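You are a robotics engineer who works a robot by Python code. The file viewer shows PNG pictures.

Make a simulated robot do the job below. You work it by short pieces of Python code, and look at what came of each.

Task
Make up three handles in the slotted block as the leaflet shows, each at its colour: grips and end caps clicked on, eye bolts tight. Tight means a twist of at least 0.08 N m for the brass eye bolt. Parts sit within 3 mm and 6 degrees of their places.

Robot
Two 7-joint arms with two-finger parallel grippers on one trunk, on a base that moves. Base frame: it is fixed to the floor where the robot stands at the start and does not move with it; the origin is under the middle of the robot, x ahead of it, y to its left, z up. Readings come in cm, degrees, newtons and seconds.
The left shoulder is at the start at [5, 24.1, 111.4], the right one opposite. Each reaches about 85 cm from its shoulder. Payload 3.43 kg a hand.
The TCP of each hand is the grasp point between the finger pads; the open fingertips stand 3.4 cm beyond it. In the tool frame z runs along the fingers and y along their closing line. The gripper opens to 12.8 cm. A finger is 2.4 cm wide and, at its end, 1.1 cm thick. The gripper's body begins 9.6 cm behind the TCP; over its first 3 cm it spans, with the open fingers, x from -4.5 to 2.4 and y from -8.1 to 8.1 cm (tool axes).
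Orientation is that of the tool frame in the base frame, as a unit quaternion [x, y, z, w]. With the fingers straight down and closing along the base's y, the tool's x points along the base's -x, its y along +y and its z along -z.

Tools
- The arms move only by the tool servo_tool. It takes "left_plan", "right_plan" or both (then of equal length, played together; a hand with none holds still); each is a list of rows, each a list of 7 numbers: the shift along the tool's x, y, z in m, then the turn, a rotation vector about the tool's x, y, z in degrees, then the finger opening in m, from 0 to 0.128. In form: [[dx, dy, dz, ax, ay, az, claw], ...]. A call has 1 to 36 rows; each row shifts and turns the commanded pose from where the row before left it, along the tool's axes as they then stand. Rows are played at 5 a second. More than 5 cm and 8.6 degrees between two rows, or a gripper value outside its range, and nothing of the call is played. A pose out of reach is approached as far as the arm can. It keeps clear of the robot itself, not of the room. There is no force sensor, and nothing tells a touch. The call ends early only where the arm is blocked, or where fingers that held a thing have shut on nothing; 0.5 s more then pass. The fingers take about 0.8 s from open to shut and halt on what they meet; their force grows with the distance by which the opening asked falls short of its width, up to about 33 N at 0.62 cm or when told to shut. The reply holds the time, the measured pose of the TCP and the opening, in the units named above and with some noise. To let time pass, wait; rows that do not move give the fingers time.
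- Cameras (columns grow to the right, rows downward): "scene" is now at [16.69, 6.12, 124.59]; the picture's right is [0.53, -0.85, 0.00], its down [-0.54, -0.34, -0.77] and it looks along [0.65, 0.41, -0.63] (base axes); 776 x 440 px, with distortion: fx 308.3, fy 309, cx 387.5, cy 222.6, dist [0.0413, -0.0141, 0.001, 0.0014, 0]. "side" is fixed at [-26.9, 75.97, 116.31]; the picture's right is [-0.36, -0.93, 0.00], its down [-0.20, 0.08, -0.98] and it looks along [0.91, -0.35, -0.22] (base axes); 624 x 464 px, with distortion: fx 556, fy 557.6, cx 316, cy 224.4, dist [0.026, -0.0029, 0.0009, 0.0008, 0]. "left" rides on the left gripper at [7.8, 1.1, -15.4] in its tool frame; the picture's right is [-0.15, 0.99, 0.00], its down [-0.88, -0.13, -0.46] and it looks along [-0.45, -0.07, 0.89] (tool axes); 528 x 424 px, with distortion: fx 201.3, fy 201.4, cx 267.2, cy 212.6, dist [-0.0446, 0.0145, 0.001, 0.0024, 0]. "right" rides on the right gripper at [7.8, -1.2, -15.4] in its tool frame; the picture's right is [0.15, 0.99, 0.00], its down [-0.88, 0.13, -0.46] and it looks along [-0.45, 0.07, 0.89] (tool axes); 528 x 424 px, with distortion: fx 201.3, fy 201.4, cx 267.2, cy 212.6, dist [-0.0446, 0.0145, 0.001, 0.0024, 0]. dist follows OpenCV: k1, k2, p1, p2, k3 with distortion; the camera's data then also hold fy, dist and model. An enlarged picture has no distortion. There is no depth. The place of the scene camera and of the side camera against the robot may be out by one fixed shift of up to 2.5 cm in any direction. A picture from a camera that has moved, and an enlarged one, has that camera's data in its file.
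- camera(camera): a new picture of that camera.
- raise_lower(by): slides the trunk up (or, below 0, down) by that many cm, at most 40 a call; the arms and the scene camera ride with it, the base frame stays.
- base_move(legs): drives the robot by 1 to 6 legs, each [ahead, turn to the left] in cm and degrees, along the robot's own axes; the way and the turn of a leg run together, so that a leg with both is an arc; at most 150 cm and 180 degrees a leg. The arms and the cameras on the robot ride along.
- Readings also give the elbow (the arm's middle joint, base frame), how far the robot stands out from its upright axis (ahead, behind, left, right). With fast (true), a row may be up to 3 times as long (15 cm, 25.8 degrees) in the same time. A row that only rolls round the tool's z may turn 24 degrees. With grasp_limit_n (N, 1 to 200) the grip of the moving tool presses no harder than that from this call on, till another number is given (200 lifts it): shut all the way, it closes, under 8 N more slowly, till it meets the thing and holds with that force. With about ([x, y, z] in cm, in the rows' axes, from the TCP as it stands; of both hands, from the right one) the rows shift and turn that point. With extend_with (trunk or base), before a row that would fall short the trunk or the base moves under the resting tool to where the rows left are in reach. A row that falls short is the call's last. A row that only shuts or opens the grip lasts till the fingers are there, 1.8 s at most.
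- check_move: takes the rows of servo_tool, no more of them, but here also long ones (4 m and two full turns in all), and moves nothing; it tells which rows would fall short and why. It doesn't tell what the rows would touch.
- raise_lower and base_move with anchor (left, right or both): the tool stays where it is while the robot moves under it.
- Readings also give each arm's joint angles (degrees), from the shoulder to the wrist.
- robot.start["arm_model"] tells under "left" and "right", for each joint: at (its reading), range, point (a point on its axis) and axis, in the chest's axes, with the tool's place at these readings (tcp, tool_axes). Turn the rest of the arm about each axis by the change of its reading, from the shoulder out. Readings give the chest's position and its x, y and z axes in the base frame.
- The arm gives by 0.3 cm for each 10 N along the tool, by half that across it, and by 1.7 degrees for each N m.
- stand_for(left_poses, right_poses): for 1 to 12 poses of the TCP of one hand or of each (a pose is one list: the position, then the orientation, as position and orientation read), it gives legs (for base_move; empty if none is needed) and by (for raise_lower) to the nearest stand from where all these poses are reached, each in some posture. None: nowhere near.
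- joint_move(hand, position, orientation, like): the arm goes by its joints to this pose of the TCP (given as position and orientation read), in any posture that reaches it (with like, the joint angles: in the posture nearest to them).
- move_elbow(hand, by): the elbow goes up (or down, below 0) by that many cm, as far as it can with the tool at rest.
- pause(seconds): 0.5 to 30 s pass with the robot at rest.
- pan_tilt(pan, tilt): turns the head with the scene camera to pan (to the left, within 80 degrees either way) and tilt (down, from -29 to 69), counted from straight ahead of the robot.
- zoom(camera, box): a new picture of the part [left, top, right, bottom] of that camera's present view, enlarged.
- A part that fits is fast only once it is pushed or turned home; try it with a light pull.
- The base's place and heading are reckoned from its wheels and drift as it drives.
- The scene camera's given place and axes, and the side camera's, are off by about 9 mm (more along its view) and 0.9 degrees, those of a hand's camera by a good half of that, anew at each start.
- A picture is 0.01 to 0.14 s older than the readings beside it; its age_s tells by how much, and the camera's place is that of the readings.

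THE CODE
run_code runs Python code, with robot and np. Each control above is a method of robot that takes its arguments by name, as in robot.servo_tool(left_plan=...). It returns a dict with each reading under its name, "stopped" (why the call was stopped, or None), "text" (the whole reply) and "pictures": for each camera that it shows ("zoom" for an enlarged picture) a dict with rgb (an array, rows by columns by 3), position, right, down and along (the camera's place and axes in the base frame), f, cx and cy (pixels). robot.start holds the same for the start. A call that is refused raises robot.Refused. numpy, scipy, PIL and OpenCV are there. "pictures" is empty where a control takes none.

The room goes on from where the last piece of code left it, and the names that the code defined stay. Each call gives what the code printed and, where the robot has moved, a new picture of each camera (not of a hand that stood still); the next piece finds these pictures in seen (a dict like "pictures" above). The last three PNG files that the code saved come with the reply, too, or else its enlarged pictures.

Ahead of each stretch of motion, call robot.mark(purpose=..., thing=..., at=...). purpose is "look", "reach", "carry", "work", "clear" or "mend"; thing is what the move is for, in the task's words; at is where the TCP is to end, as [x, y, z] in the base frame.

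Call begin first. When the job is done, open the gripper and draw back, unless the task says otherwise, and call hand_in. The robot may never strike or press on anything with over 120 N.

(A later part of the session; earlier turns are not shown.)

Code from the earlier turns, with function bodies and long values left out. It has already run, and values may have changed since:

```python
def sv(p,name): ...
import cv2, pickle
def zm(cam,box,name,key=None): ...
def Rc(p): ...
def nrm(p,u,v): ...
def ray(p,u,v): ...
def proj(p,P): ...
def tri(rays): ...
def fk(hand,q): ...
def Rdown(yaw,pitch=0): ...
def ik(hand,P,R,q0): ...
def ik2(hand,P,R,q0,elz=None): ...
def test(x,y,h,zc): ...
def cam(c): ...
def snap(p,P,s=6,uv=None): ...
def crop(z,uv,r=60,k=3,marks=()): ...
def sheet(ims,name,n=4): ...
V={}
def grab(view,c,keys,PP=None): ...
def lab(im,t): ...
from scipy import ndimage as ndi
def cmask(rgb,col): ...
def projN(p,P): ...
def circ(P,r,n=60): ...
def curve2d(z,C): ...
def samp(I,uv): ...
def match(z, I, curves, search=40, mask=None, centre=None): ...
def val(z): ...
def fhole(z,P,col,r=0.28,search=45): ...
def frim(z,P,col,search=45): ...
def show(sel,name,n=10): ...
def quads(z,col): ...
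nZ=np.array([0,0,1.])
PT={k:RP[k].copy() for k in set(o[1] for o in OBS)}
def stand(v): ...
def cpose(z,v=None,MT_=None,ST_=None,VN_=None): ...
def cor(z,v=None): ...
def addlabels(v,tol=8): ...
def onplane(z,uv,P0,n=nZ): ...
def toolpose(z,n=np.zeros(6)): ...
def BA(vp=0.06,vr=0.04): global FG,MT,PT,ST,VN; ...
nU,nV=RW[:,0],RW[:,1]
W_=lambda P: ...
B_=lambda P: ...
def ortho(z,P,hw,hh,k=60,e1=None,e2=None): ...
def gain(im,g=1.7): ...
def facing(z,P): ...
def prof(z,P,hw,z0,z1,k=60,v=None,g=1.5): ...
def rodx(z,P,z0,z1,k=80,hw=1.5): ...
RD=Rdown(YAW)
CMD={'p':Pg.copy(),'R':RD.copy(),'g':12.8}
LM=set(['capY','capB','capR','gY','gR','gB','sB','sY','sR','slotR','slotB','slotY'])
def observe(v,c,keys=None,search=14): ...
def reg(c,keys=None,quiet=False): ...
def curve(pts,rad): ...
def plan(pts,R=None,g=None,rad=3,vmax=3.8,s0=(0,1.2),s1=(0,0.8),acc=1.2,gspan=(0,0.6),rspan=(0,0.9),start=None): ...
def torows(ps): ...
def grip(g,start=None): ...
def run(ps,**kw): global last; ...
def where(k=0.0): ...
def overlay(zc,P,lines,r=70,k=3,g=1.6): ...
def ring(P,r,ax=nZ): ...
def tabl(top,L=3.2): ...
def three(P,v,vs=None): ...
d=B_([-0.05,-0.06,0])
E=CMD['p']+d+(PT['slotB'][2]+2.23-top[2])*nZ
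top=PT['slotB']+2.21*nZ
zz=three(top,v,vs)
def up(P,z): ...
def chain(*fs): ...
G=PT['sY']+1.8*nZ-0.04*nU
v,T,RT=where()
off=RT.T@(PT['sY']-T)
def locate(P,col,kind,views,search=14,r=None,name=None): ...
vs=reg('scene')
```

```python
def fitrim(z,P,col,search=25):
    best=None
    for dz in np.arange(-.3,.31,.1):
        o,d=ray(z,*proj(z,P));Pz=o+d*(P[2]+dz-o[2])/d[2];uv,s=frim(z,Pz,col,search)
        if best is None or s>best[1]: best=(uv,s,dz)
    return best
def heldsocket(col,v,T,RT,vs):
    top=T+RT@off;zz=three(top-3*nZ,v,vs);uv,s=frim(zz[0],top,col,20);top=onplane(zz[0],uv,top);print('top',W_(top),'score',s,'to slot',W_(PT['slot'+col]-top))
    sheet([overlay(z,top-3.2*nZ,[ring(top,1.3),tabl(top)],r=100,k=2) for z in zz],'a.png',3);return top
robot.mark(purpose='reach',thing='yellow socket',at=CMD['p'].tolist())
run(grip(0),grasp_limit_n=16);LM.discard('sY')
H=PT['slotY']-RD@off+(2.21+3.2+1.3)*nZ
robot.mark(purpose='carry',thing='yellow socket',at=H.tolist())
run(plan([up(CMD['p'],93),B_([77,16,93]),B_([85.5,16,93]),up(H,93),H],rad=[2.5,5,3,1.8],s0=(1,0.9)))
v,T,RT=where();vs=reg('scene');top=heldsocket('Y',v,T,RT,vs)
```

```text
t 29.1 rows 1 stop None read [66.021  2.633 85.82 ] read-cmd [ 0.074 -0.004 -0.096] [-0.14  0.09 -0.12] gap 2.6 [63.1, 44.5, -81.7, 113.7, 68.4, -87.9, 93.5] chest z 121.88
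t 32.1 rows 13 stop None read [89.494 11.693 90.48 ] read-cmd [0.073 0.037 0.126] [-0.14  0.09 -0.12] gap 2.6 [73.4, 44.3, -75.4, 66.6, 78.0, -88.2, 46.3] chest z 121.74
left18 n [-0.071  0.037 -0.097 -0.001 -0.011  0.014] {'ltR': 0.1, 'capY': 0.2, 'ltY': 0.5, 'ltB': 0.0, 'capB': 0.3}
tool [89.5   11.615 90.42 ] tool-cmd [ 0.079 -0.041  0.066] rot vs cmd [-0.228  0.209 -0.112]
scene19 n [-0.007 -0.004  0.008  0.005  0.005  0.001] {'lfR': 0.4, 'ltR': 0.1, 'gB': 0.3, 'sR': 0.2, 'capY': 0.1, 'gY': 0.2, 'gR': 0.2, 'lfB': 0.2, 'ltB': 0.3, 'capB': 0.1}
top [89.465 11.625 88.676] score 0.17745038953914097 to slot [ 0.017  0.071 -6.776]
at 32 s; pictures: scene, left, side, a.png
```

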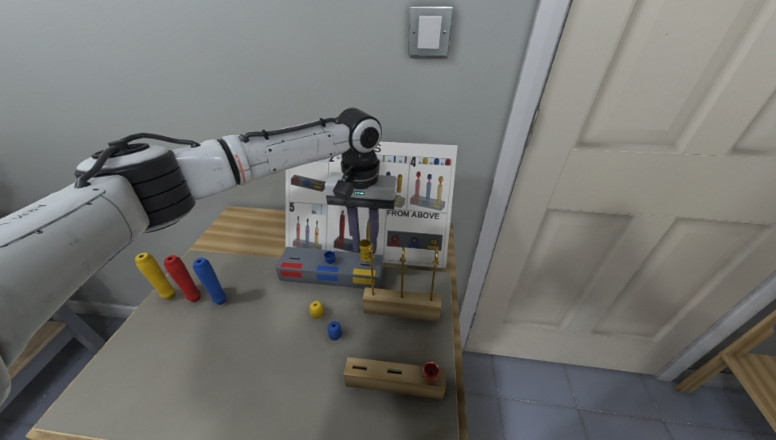

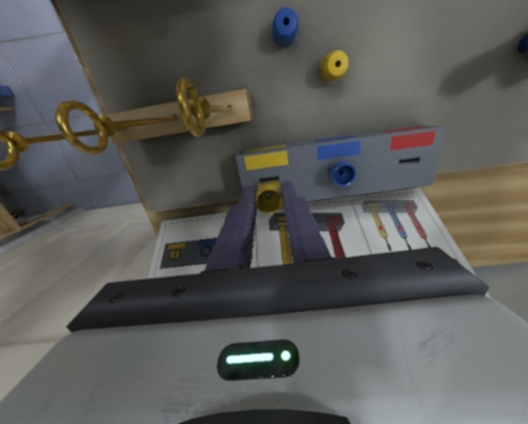

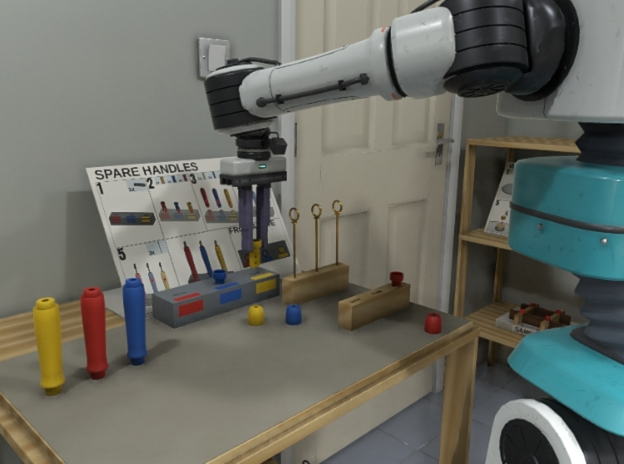

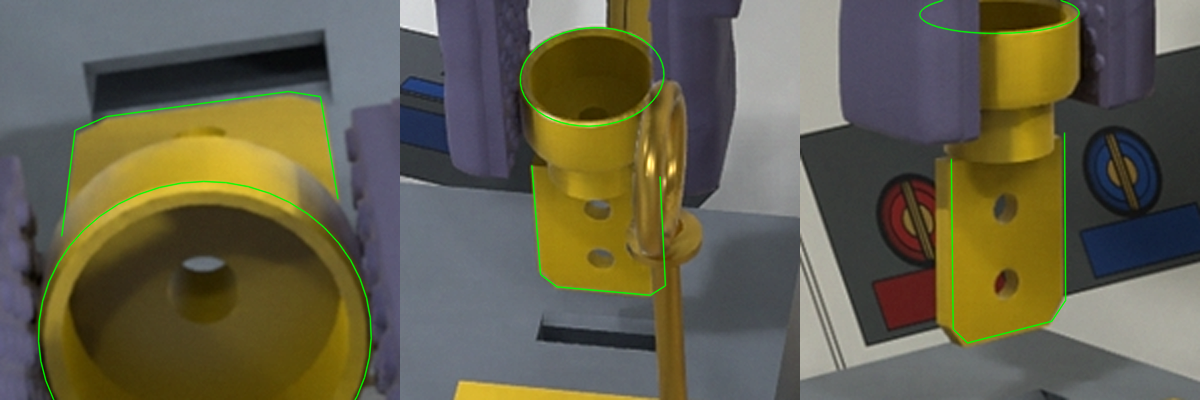

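```python
def seat(col,name,top):
    d=PT['slot'+col]-top;d[2]=0;E=CMD['p']+d+(PT['slot'+col][2]+2.23-top[2])*nZ
    robot.mark(purpose='carry',thing=name,at=E.tolist())
    run(plan([CMD['p']+d-0.7*nZ,E],rad=.3,s0=(0,.7),s1=(4,0.7),vmax=2))
    v,T,RT=where();top=PT['slot'+col]+2.21*nZ
    zz=three(top,v,vs);sheet([overlay(z,top-1*nZ,[ring(top,1.3)],r=110,k=2) for z in zz],'a.png',3)
    uv,s=frim(zz[0],top,col,20);e=onplane(zz[0],uv,top)-top;print('seated err',W_(e),s)
    assert np.linalg.norm(e)<0.15 and abs(T[2]-E[2])<0.15 and s>0.12
seat('Y','yellow socket',top)
G=PT['sR']+1.8*nZ
robot.mark(purpose='clear',thing='yellow socket',at=CMD['p'].tolist());run(grip(4.2))
robot.mark(purpose='reach',thing='red socket',at=G.tolist())
run(plan([up(CMD['p'],91.5),B_([86,17,91.5]),B_([75,17,91.5]),up(G,91.5),G],rad=[2.5,3,5,2.5],s1=(2,0.9)))
v,T,RT=where();off=RT.T@(PT['sR']-T);print('socket in tool',off)
```

```text
t 33.8 rows 7 stop None read [89.419 11.937 85.98 ] read-cmd [-0.019  0.209  0.171] [-0.14  0.09 -0.12] gap 2.6 [69.0, 42.7, -75.7, 63.5, 76.3, -83.2, 44.9] chest z 121.75
left20 n [ 0.032 -0.006 -0.159  0.029 -0.004  0.034] {'ltR': 0.1, 'capY': 0.2, 'ltB': 0.2}
tool [89.466 11.724 85.904] tool-cmd [ 0.028 -0.003  0.095] rot vs cmd [-0.183  0.159 -0.113]
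seated err [-0.022  0.027  0.   ] 0.18250842673954207
t 34.6 rows 1 stop None read [89.293 11.83  85.87 ] read-cmd [-0.145  0.102  0.061] [-0.14  0.09 -0.12] gap 4.2 [68.9, 42.7, -75.7, 63.5, 76.3, -83.1, 44.9] chest z 121.74
t 38.3 rows 16 stop None read [65.991 -3.341 86.   ] read-cmd [-0.001  0.027  0.084] [-0.09 -0.14 -0.12] gap 4.2 [65.3, 33.3, -82.4, 105.1, 68.5, -89.3, 95.7] chest z 121.71
left21 n [-0.021  0.096  0.051 -0.008 -0.069  0.096] {'capY': 0.3, 'capR': 0.1, 'capB': 0.1}
tool [65.977 -3.454 85.966] tool-cmd [-0.015 -0.086  0.049] rot vs cmd [-0.12   0.002 -0.039]
socket in tool [-0.016  0.082  1.85 ]
at 38 s; pictures: scene, left, side, a.png
```

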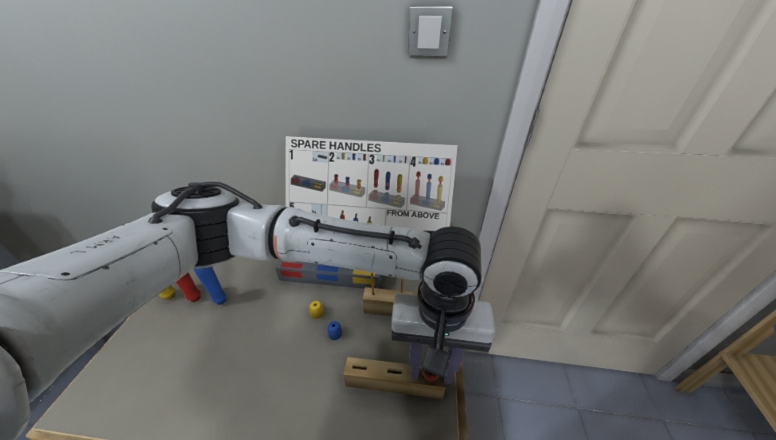

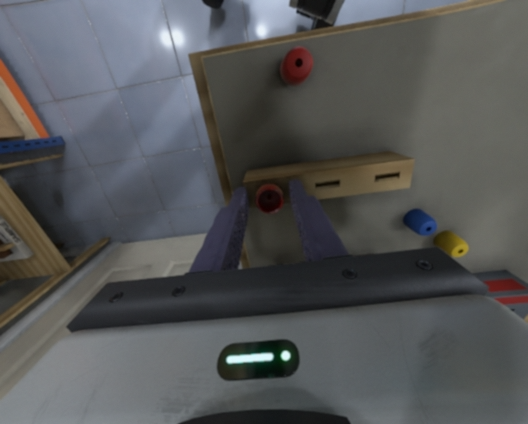

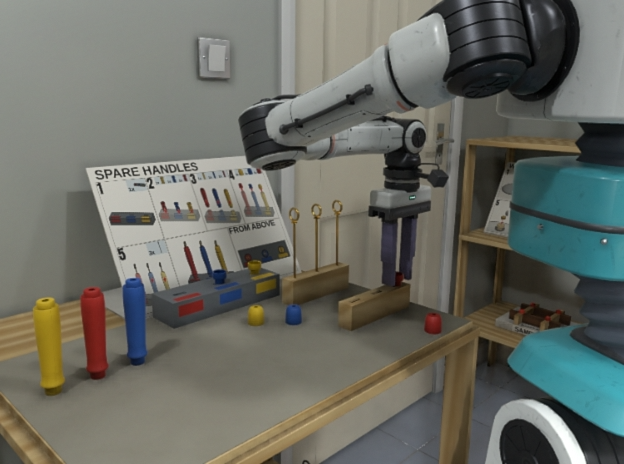

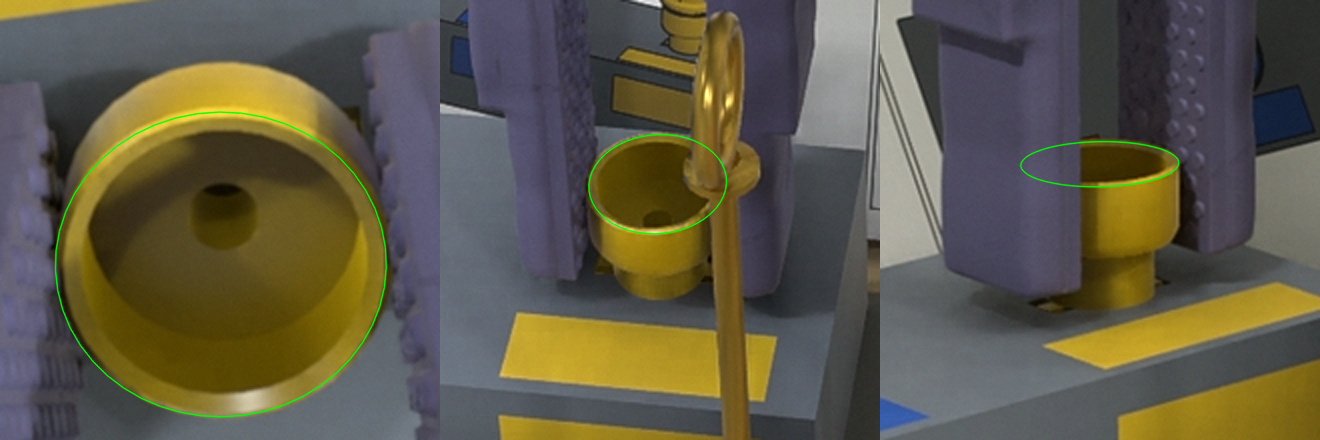

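```python
robot.mark(purpose='reach',thing='red socket',at=CMD['p'].tolist())
g_=grip(0);g_[0]['p']+=0.07*nV
run(g_,grasp_limit_n=16);LM.discard('sR');off[1]=0
H=PT['slotR']-RD@off+(2.21+3.2+1.3)*nZ
robot.mark(purpose='carry',thing='red socket',at=H.tolist())
run(plan([up(CMD['p'],93),B_([75,17,93]),up(H,93),H],rad=[2.5,9,1.8],s0=(1,0.9)))
v,T,RT=where();vs=reg('scene');top=heldsocket('R',v,T,RT,vs)
for c in 'BY': PT['k'+c]=locate(PT['slot'+c]+2.21*nZ,c,'rim',[('left',v),('scene',vs),('side','side0')])
```

```text
t 39.4 rows 1 stop None read [66.025 -3.148 85.92 ] read-cmd [0.033 0.15  0.004] [-0.06 -0.25 -0.01] gap 2.64 [65.2, 33.5, -82.4, 105.2, 68.4, -89.2, 95.7] chest z 121.71
t 43.0 rows 16 stop None read [89.325 28.843 90.5  ] read-cmd [-0.146  0.112  0.037] [-0.06 -0.25 -0.01] gap 2.6 [68.4, 64.9, -72.2, 70.6, 82.0, -85.2, 29.8] chest z 121.71
left22 n [-0.013 -0.006  0.028 -0.026  0.018  0.018] {'gB': 0.0, 'capY': 0.4, 'ltY': 0.2, 'ltB': 0.1, 'capB': 0.3}
tool [89.49  28.731 90.519] tool-cmd [0.019 0.001 0.056] rot vs cmd [-0.004 -0.123 -0.053]
scene23 n [-0.001 -0.01  -0.     0.001  0.003 -0.   ] {'lfR': 0.1, 'ltR': 0.1, 'gB': 0.1, 'capY': 0.1, 'gY': 0.2, 'gR': 0.3, 'lfB': 0.2, 'ltB': 0.3, 'capB': 0.2}
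top [89.499 28.73  88.67 ] score 0.15289221388446805 to slot [-0.012  0.001 -6.766]
rim B [89.447 20.173 84.119] d [-0.038 -0.051  0.006] [0.0, 0.0, 0.0] [0.28, 0.3, 0.29]
rim Y [89.447 11.741 84.121] d [-0.036  0.045  0.011] [0.02, 0.02, 0.0] [0.28, 0.23, 0.28]
at 43 s; pictures: scene, left, side, a.png
```

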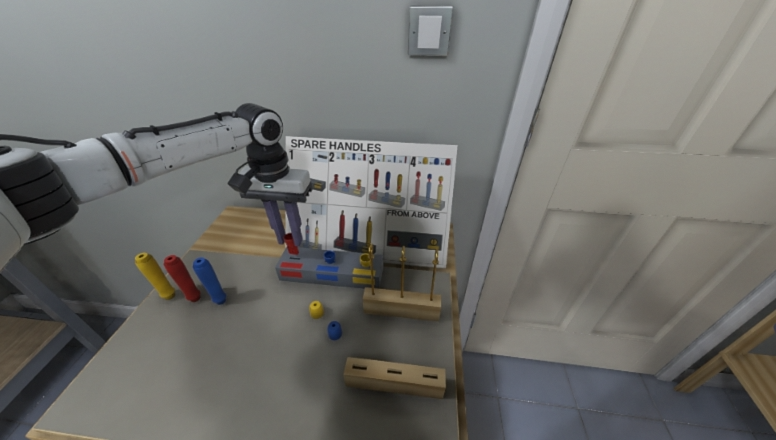

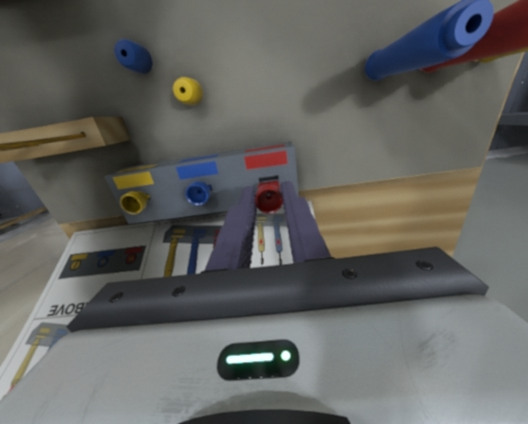

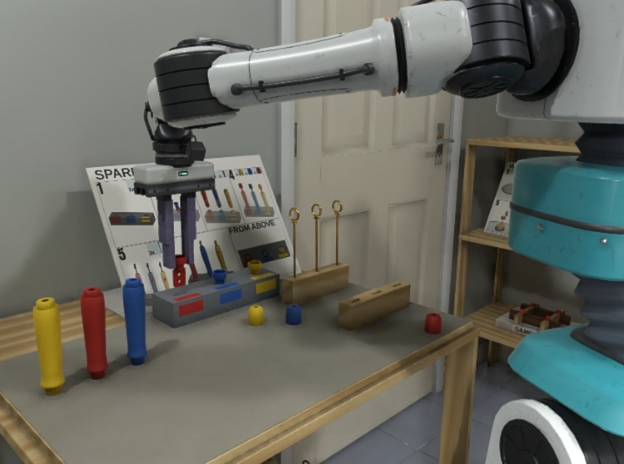

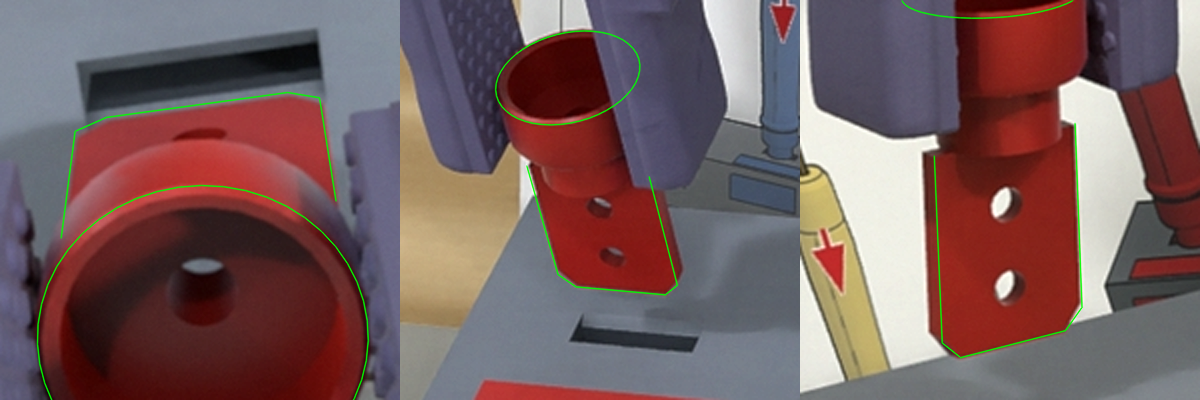

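```python
seat('R','red socket',top)
G=PT['gY']-2.0*nZ
robot.mark(purpose='clear',thing='red socket',at=CMD['p'].tolist());run(grip(4.3))
robot.mark(purpose='reach',thing='yellow grip',at=G.tolist())
run(plan([up(CMD['p'],91.5),B_([86,39,97]),up(G,97.5),up(G,95)],rad=[3,5,2.2],s1=(1,0.9)))
v,T,RT=where();print('grip in tool',RT.T@(PT['gY']-T))
vs=reg('scene')
PT['kR']=locate(PT['slotR']+2.21*nZ,'R','rim',[('left',v),('scene',vs),('side','side0')],name='b.png')
for c in 'RB':
    z=cor(snap(cor(cam('scene'),vs),PT['k'+c]),vs);uv,s=fhole(z,PT['k'+c]-0.9*nZ,c,0.27,10);Q=onplane(z,uv,PT['k'+c],nU);print('floor',W_(Q-PT['k'+c]),s)
zm('scene',[332,232,382,256],'c.png');
```

```text
t 44.7 rows 7 stop None read [89.51  28.648 85.96 ] read-cmd [ 0.052 -0.084  0.033] [-0.06 -0.25 -0.01] gap 2.6 [63.7, 62.7, -72.7, 67.5, 81.4, -79.6, 28.9] chest z 121.71
left24 n [-0.036 -0.012 -0.155  0.018 -0.031 -0.017] {'ltR': 0.3, 'capY': 0.2, 'ltY': 0.3, 'ltB': 0.4, 'capB': 0.3}
tool [89.506 28.685 85.95 ] tool-cmd [ 0.047 -0.047  0.023] rot vs cmd [-0.049 -0.066 -0.032]
seated err [ 0.017 -0.053  0.   ] 0.1619082531820973
t 45.5 rows 1 stop None read [89.497 28.643 85.96 ] read-cmd [ 0.039 -0.089  0.033] [-0.06 -0.25 -0.01] gap 4.33 [63.7, 62.8, -72.7, 67.5, 81.4, -79.6, 28.8] chest z 121.71
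t 48.3 rows 12 stop None read [78.867 54.853 95.07 ] read-cmd [-0.057  0.165  0.07 ] [-0.06 -0.25 -0.01] gap 4.33 [62.7, 98.7, -74.6, 72.4, 97.4, -80.0, -1.2] chest z 121.89
left25 n [ 0.061 -0.028 -0.057  0.036 -0.037 -0.016] {'ltR': 0.1, 'lfR': 0.2, 'gB': 0.3, 'capY': 0.4, 'ltY': 0.2, 'gY': 0.2, 'gR': 0.1, 'ltB': 0.3, 'lfB': 0.6, 'capB': 0.1}
tool [78.891 54.73  95.141] tool-cmd [-0.033  0.042  0.141] rot vs cmd [-0.037 -0.025 -0.046]
grip in tool [-0.031 -0.045  4.943]
scene26 n [ 0.    -0.009  0.003  0.001  0.005  0.005] {'lfR': 0.2, 'ltR': 0.3, 'gB': 0.3, 'capY': 0.1, 'gY': 0.3, 'gR': 0.1, 'lfB': 0.1, 'ltB': 0.2, 'capB': 0.2}
rim R [89.499 28.682 84.112] d [ 0.012 -0.048 -0.001] [0.01, 0.0, 0.01] [0.29, 0.27, 0.23]
floor [-0.    -0.008 -0.861] 0.24460449776176496
floor [-0.    -0.008 -0.932] 0.33010753163156403
at 48 s; pictures: scene, left, side, a.png, b.png, c.png
```

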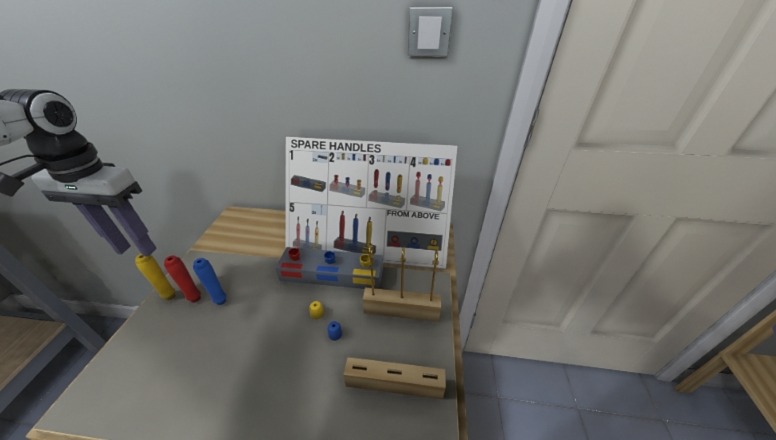

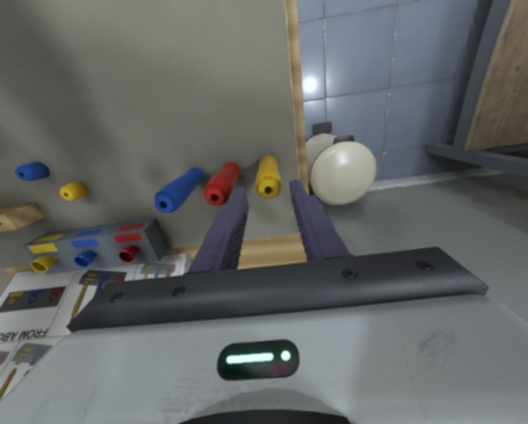

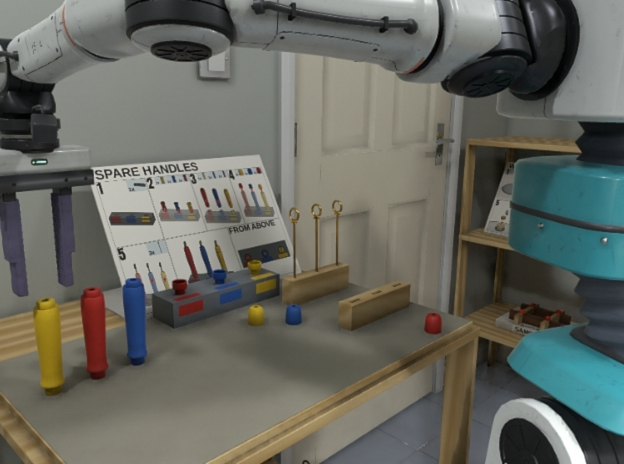

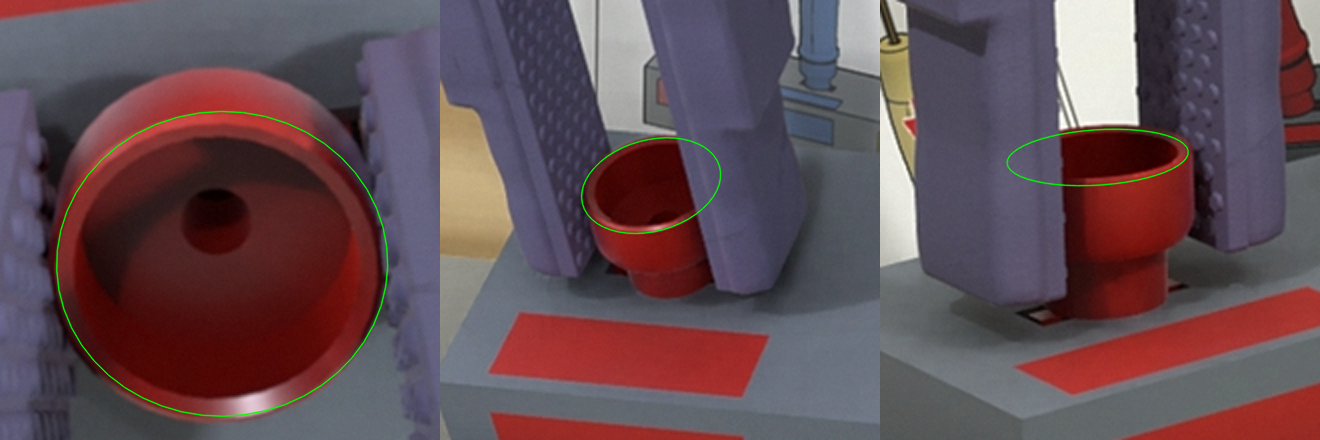

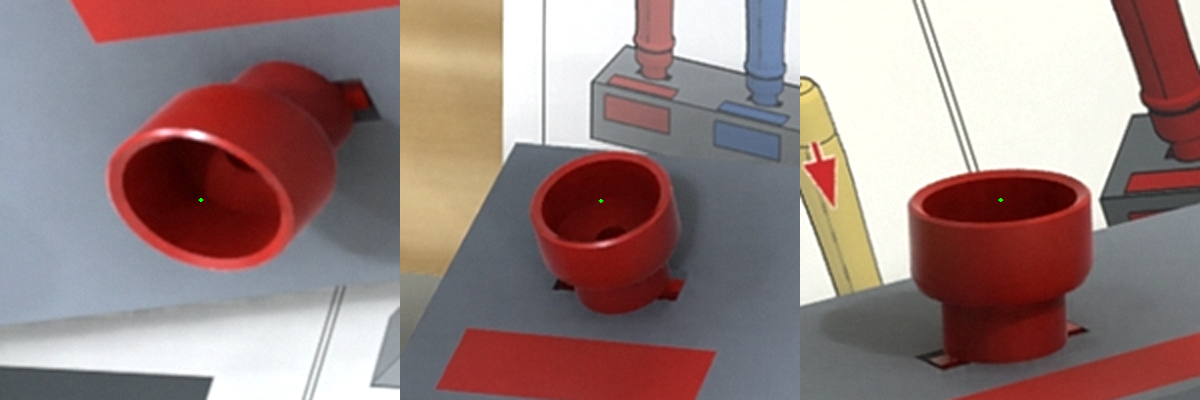

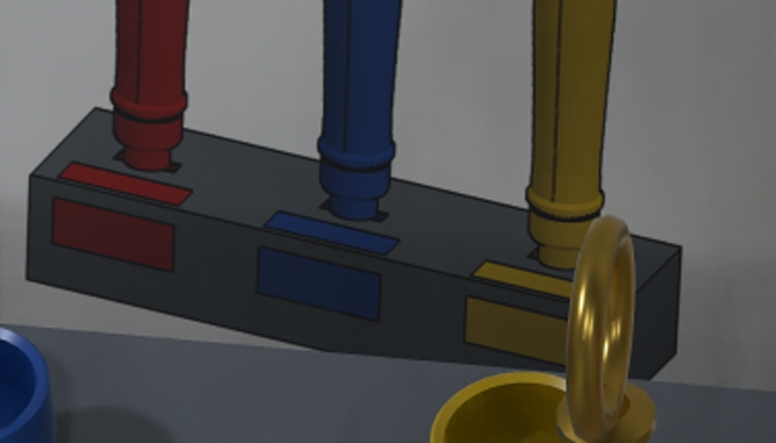

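```python
ZT=77.40;GL=12.8
def fetchgrip(col,name,T,via):
    G=CMD['p']+(PT['g'+col]-2.0*nZ-T)
    robot.mark(purpose='reach',thing=name,at=G.tolist())
    run(chain(lambda s:plan([G],vmax=2,s1=(1,1.0),start=s),lambda s:grip(0,s)),grasp_limit_n=200);LM.discard('g'+col)
    H=PT['k'+col]+(0.9+GL-2.0)*nZ
    robot.mark(purpose='carry',thing=name,at=H.tolist())
    run(plan(via+[up(H,97.5),H],rad=[2.5]+[5]*(len(via)-1)+[1.5],s0=(1,0.9)))
fetchgrip('Y','yellow grip',T,[up(PT['gY'],93),B_([87,52.5,97.5])])
v,T,RT=where();vs=reg('scene')
def silh(z,P,col,z0,z1,hw=2.0,k=80):
    C=np.r_[P[:2],(z0+z1)/2];e=facing(z,C);im=ortho(z,C,hw,(z1-z0)/2,k,e,-nZ).astype(float).mean(0)
    s={'R':im[:,0]-im[:,1],'B':im[:,2]-im[:,0],'Y':im[:,0]-im[:,2]}[col];sat=s/(im.max(1)+1);i=int(hw*k);out=[]
    gr=np.linalg.norm(np.gradient(ndi.gaussian_filter1d(im,1.2,axis=0),axis=0),axis=1)
    for st in(-1,1):
        j=i
        while 6<j<len(s)-7 and sat[j]>0.38: j+=st
        w=np.arange(j-6,j+7);g=gr[w]**3;out.append((w*g).sum()/g.sum())
    return e,e@C+(np.mean(out)/k-hw),(out[1]-out[0])/k
def axis_at(zs_,P,col,z0,z1):
    P=P.copy()
    for it in range(2):
        a=[silh(z,P,col,z0,z1) for z in zs_];P[:2]=np.linalg.lstsq(np.array([b[0][:2] for b in a]),np.array([b[1] for b in a]),rcond=None)[0]
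    P[2]=(z0+z1)/2;return P,[round(float(b[2]),2) for b in a]
def gripl(bot,top):
    ax=(top-bot)/np.linalg.norm(top-bot);return [ring(bot,1.03,ax),ring(bot+1.4*ax,1.45,ax),ring(top,0.42,ax)]
def heldgrip(col,v,T,RT,vs):
    top=T+RT@[0,0,2.0];zl=cor(snap(cor(cam('left'),v),top),v);uv,s=fhole(zl,top,col,0.42,25);top=onplane(zl,uv,top)
    bot=top-GL*nZ;zz=three(bot+2*nZ,v,vs)
    for a,b in [(0.05,0.35),(1.2,1.6),(3,4)]:
        Q,w=axis_at(zz[1:],bot,col,bot[2]+a,bot[2]+b);print('axis-socket',a,W_(Q-PT['k'+col]),w)
    print('top-socket',W_(top-PT['k'+col]),s)
    sheet([overlay(z,bot,gripl(bot,top)+[ring(PT['k'+col],1.1)],r=100,k=2) for z in zz],'a.png',3);return top
top=heldgrip('Y',v,T,RT,vs)
```

```text
t 50.5 rows 6 stop None read [78.898 54.849 88.22 ] read-cmd [-0.058  0.203  0.163] [ 0.05 -0.22 -0.01] gap 2.92 [57.4, 94.8, -81.9, 69.1, 101.9, -68.2, -2.7] chest z 121.89
t 54.5 rows 18 stop None read [89.398 11.891 95.93 ] read-cmd [-0.049  0.15   0.109] [-0.   -0.   -0.12] gap 2.92 [77.8, 45.3, -72.7, 68.9, 78.8, -94.7, 47.1] chest z 121.76
left27 n [ 0.054 -0.026  0.051  0.    -0.002  0.022] {'ltR': 0.3, 'capY': 0.2, 'ltY': 0.4, 'ltB': 0.1, 'capB': 0.4}
tool [89.496 11.648 95.914] tool-cmd [ 0.049 -0.093  0.092] rot vs cmd [ 0.001 -0.083 -0.097]
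scene28 n [ 0.001 -0.01  -0.019  0.002  0.009  0.001] {'lfR': 0.1, 'ltR': 0.4, 'gB': 0.2, 'capY': 0.1, 'gR': 0.2, 'lfB': 0.1, 'ltB': 0.3, 'capB': 0.2}
axis-socket 0.05 [ 0.203 -0.328 -2.808] [2.39, 0.0]
axis-socket 1.2 [ 0.135 -0.138 -1.608] [2.79, 1.81]
axis-socket 3 [ 0.784 -0.171  0.492] [2.73, 2.77]
top-socket [ 0.392 -0.429  9.792] 0.07967469056864301
at 54 s; pictures: scene, left, side, a.png
```

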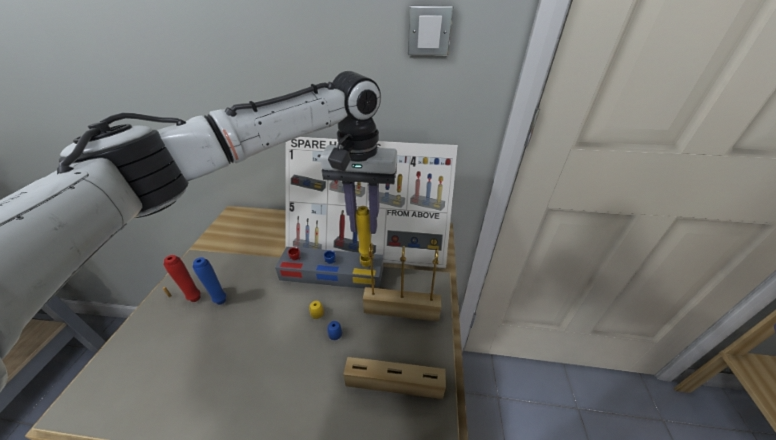

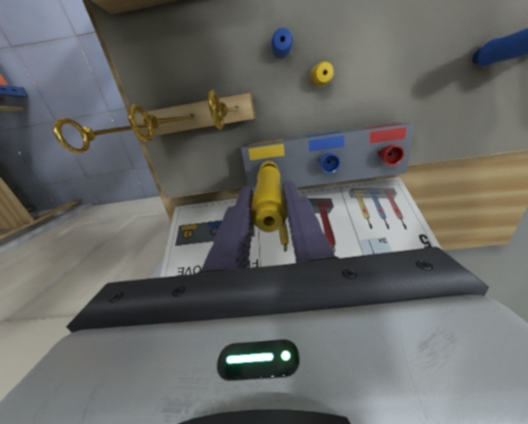

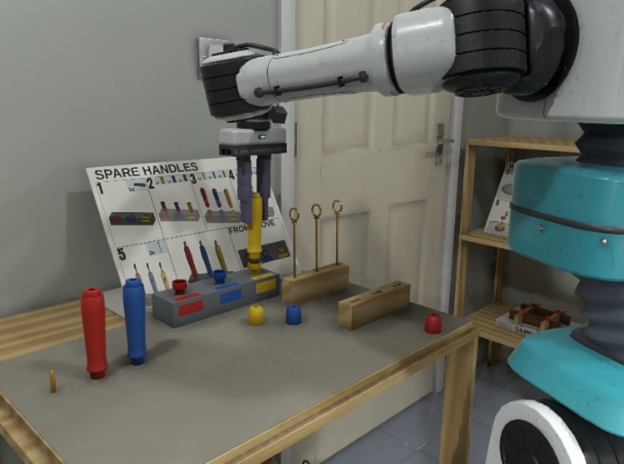

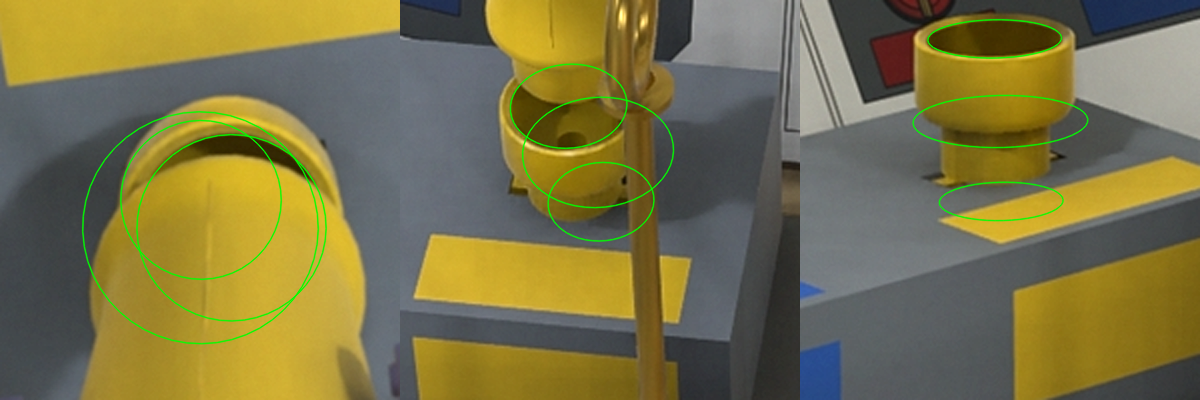

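```python
def heldgrip(col,v,T,RT,vs):
    top=T+RT@[0,0,-2.0];top=locate(top,col,'hole',[('left',v),('scene',vs),('side','side0')],20,0.42,'b.png');print('top in tool',RT.T@(top-T))
    bot=top-GL*nZ;zz=three(bot+2*nZ,v,vs)
    for a,b in [(0.05,0.35),(1.2,1.6),(3,4),(5,6)]:
        Q,w=axis_at(zz[1:],bot,col,bot[2]+a,bot[2]+b);print('axis-socket',a,W_(Q-PT['k'+col]),w)
    print('top-socket',W_(top-PT['k'+col]))
    sheet([overlay(z,bot,gripl(bot,top)+[ring(PT['k'+col],1.1)],r=100,k=2) for z in zz],'a.png',3);return top
top=heldgrip('Y',v,T,RT,vs)
sheet([prof(snap(cor(cam('side'),'side0'),up(PT['gY'],79)),PT['gY'],2,76.5,82,60,'side0')],'c.png')
```

```text
hole Y [89.44 11.64 98.  ] d [-0.053 -0.008  0.086] [0.01, 0.01] [0.22, 0.28, 0.07]
top in tool [ 0.053 -0.008 -2.086]
axis-socket 0.05 [ 0.663 -0.035  1.279] [3.14, 2.94]
axis-socket 1.2 [ 0.139 -0.153  2.479] [3.18, 2.93]
axis-socket 3 [ 0.038 -0.079  4.579] [2.64, 2.58]
axis-socket 5 [ 0.073 -0.11   6.579] [2.82, 2.72]
top-socket [-0.007 -0.101 13.879]
at 54 s; pictures: b.png, a.png, c.png
```

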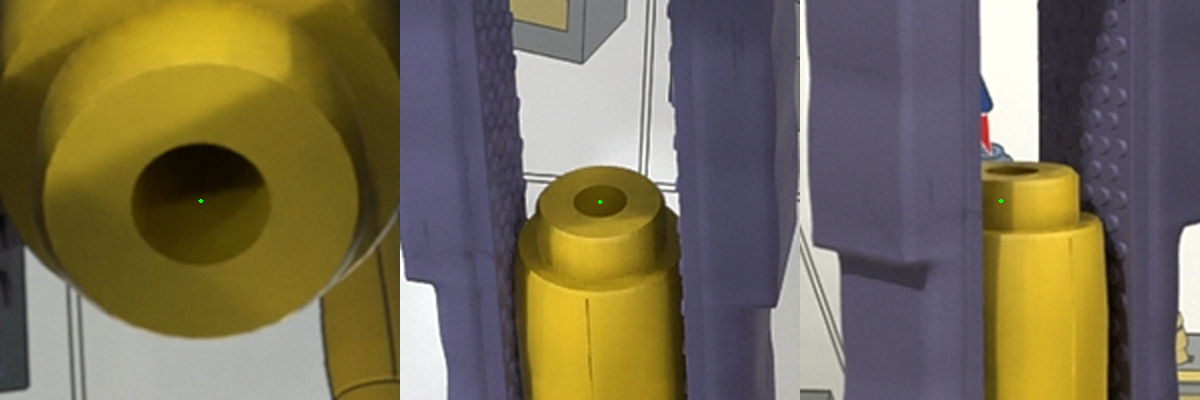

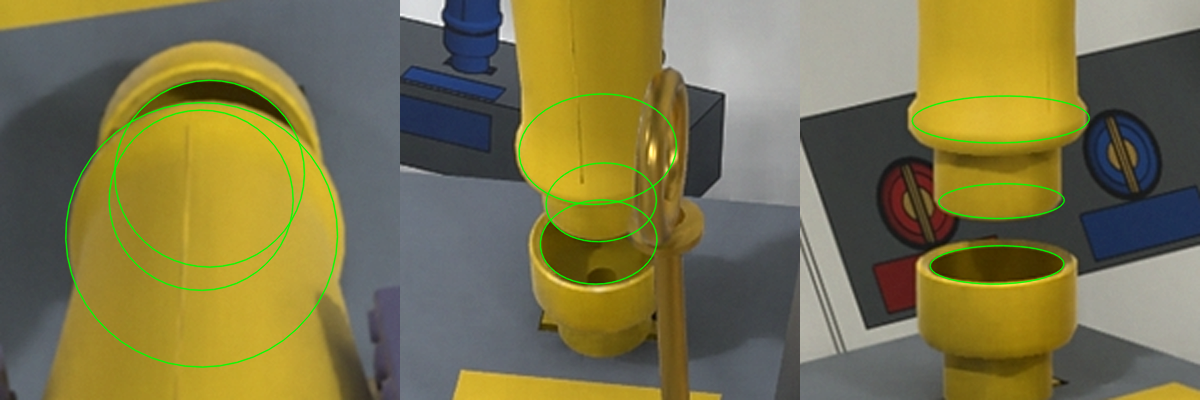

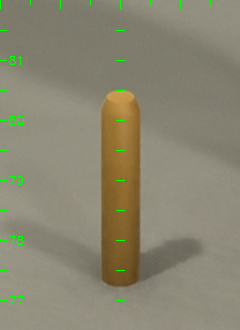

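```python
E=CMD['p']+B_([-0.03,0.07,-0.9])
robot.mark(purpose='carry',thing='yellow grip',at=E.tolist())
run(plan([E],s0=(0,.5),s1=(1,.5)))
v,T,RT=where();top=heldgrip('Y',v,T,RT,vs)
```

```text
t 55.1 rows 2 stop None read [89.413 11.995 94.96 ] read-cmd [-0.004  0.184  0.039] [-0.  -0.   0.1] gap 2.92 [76.7, 45.5, -72.8, 69.0, 78.6, -93.7, 46.9] chest z 121.76
left29 n [-0.025  0.047  0.079 -0.02  -0.045  0.101] {'ltR': 0.1, 'capY': 0.1, 'ltY': 0.6, 'ltB': 0.1, 'capB': 0.4}
tool [89.486 11.815 94.932] tool-cmd [0.069 0.004 0.011] rot vs cmd [-0.054  0.128 -0.031]
hole Y [89.422 11.807 97.039] d [-0.068 -0.006  0.107] [0.01, 0.01] [0.22, 0.28, 0.08]
top in tool [ 0.068 -0.006 -2.106]
axis-socket 0.05 [ 0.594 -0.123  0.318] [3.37, 2.52]
axis-socket 1.2 [ 0.302 -0.005  1.518] [3.32, 3.17]
axis-socket 3 [ 0.217 -0.104  3.618] [3.17, 2.6]
axis-socket 5 [0.042 0.038 5.618] [2.94, 2.71]
top-socket [-0.024  0.066 12.918]
at 55 s; pictures: scene, left, side, b.png, a.png
```

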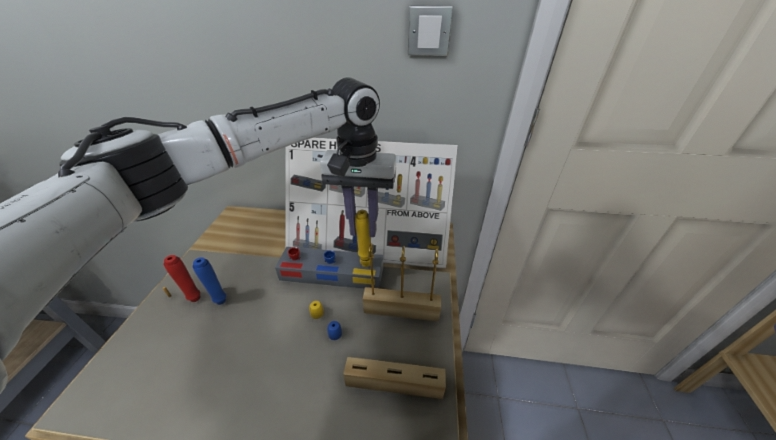

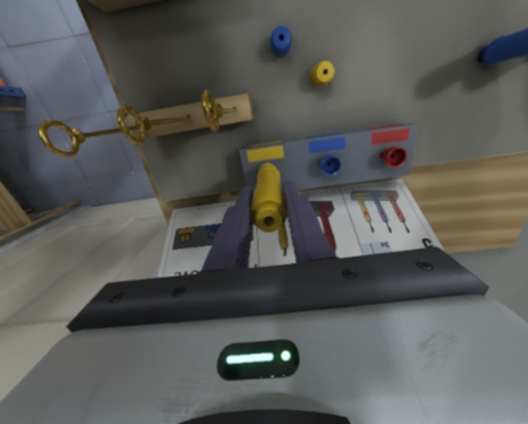

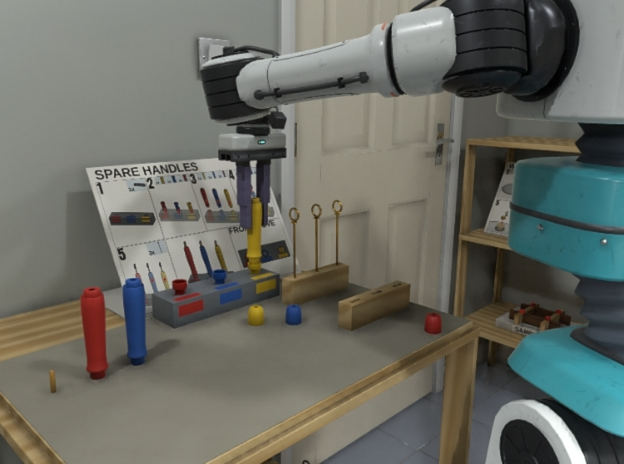

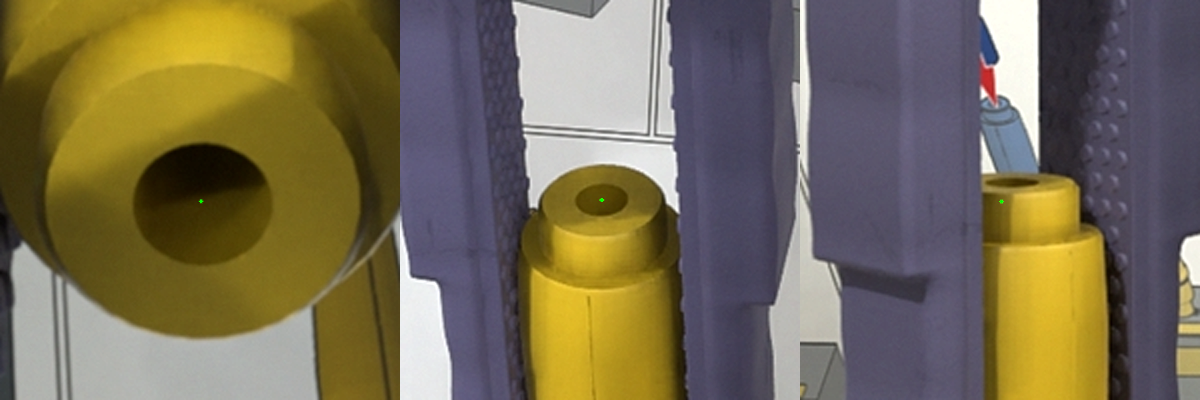

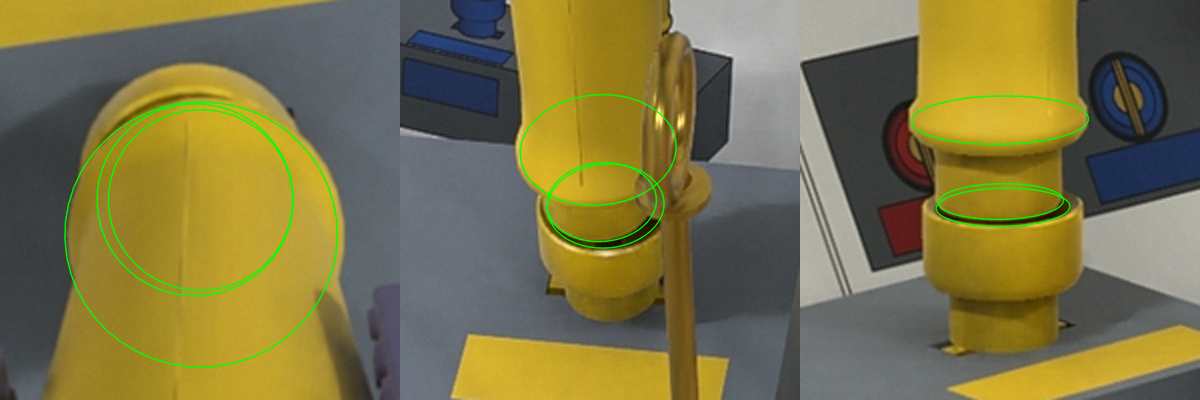

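```python
def pose(p,g=None,R=None): return {'p':np.array(p,float),'R':CMD['R'].copy() if R is None else R,'g':CMD['g'] if g is None else g}
p0=CMD['p']+B_([0,-0.08,0])
robot.mark(purpose='work',thing='yellow grip',at=(p0-1.15*nZ).tolist())
run([pose(p0-d*nZ) for d in(0.03,0.2,0.5,0.85,1.15)])
def chkgrip(col):
    v,T,RT=where();top=locate(T+RT@[0,0,-2.05],col,'hole',[('left',v),('scene',vs)],30,0.42);print('top in tool',RT.T@(top-T),'top-socket',W_(top-PT['k'+col]))
    zz=three(PT['k'+col],v,vs);sheet([gain(crop(z,proj(z,PT['k'+col]),100,3)) for z in zz[1:]],'a.png',3);return v,T,RT,top
v,T,RT,top=chkgrip('Y')
```

```text
t 56.4 rows 5 stop None read [89.555 11.753 93.89 ] read-cmd [0.138 0.022 0.119] [-0.09 -0.14  0.1 ] gap 2.92 [76.3, 45.2, -74.2, 68.3, 78.8, -91.9, 46.7] chest z 121.78
left30 n [-0.084 -0.053 -0.05   0.026 -0.049  0.032] {'ltR': 0.2, 'capY': 0.1, 'ltY': 0.5, 'ltB': 0.2, 'capB': 0.4}
tool [89.5   11.68  93.949] tool-cmd [ 0.084 -0.051  0.177] rot vs cmd [ 0.045 -0.13  -0.009]
hole Y [89.439 11.66  96.055] d [-0.056 -0.022  0.056] [0.01, 0.01] [0.24, 0.29]
top in tool [ 0.056 -0.022 -2.107] top-socket [-0.007 -0.082 11.934]
at 56 s; pictures: scene, left, side, a.png
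```

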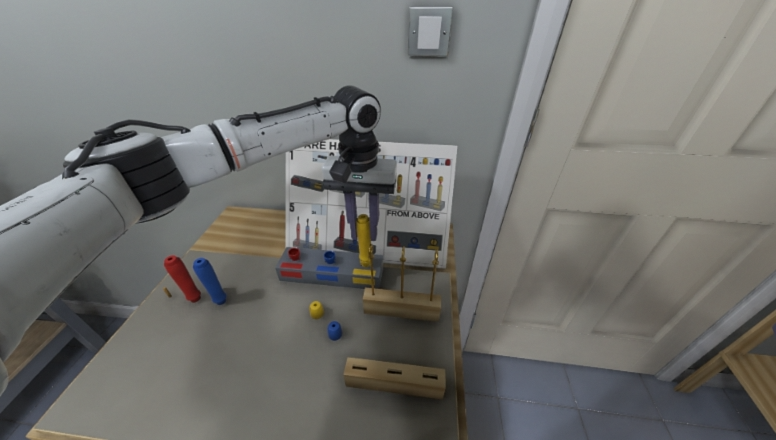

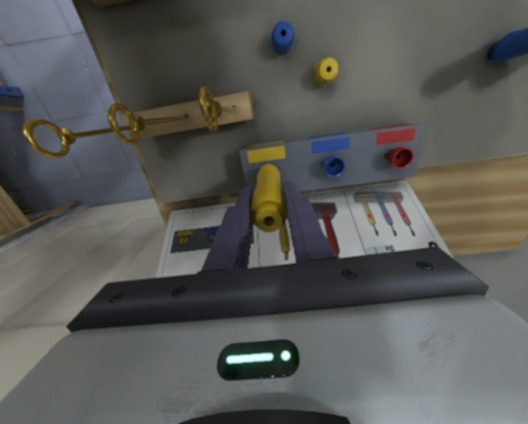

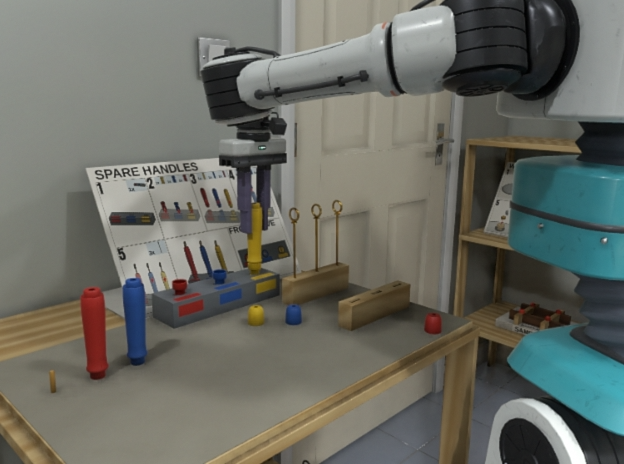

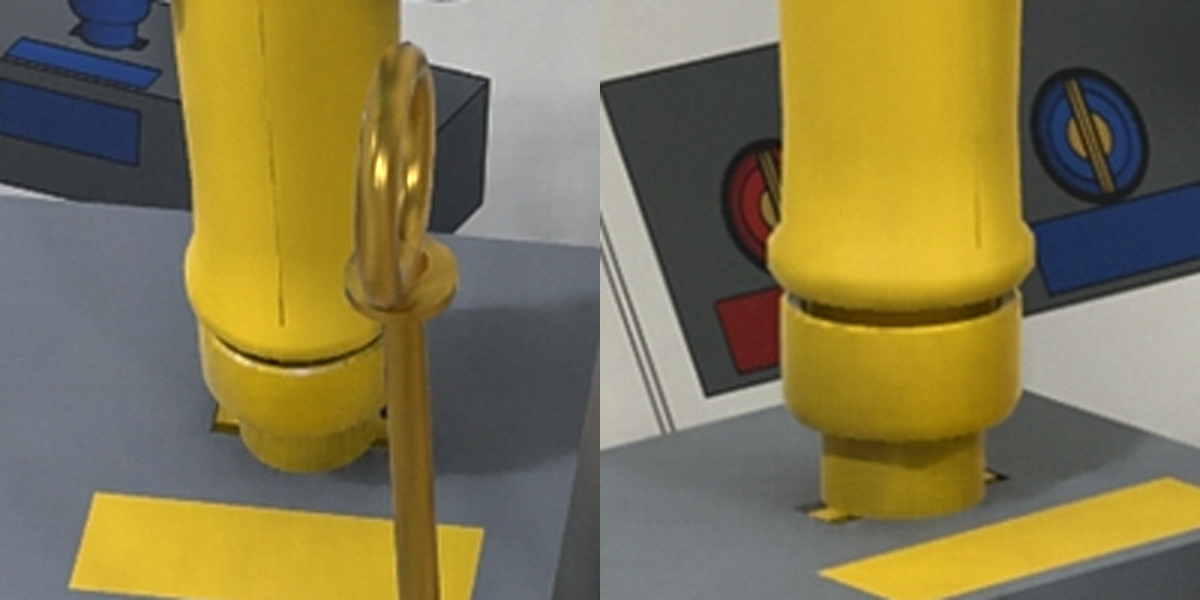

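```python
p0=CMD['p'].copy()
robot.mark(purpose='work',thing='yellow grip',at=(p0-0.2*nZ).tolist())
run([pose(p0-d*nZ) for d in(0.3,0.6,0.9)])
v,T,RT,top=chkgrip('Y')
```

```text
t 57.2 rows 3 stop None read [89.465 11.75  93.75 ] read-cmd [0.049 0.019 0.879] [ 0.05 -0.22 -0.01] gap 2.92 [76.0, 44.9, -74.1, 67.9, 78.5, -91.7, 46.6] chest z 121.9
left31 n [-0.081  0.021 -0.039 -0.002 -0.023  0.012] {'ltR': 0.2, 'capY': 0.2, 'ltY': 0.7, 'ltB': 0.1, 'capB': 0.2}
tool [89.496 11.654 93.822] tool-cmd [ 0.079 -0.077  0.951] rot vs cmd [-0.067 -0.14  -0.03 ]
hole Y [89.427 11.635 95.934] d [-0.064 -0.017  0.062] [0.01, 0.01] [0.23, 0.29]
top in tool [ 0.064 -0.017 -2.112] top-socket [-0.02  -0.106 11.812]
at 57 s; pictures: scene, side, a.png
```

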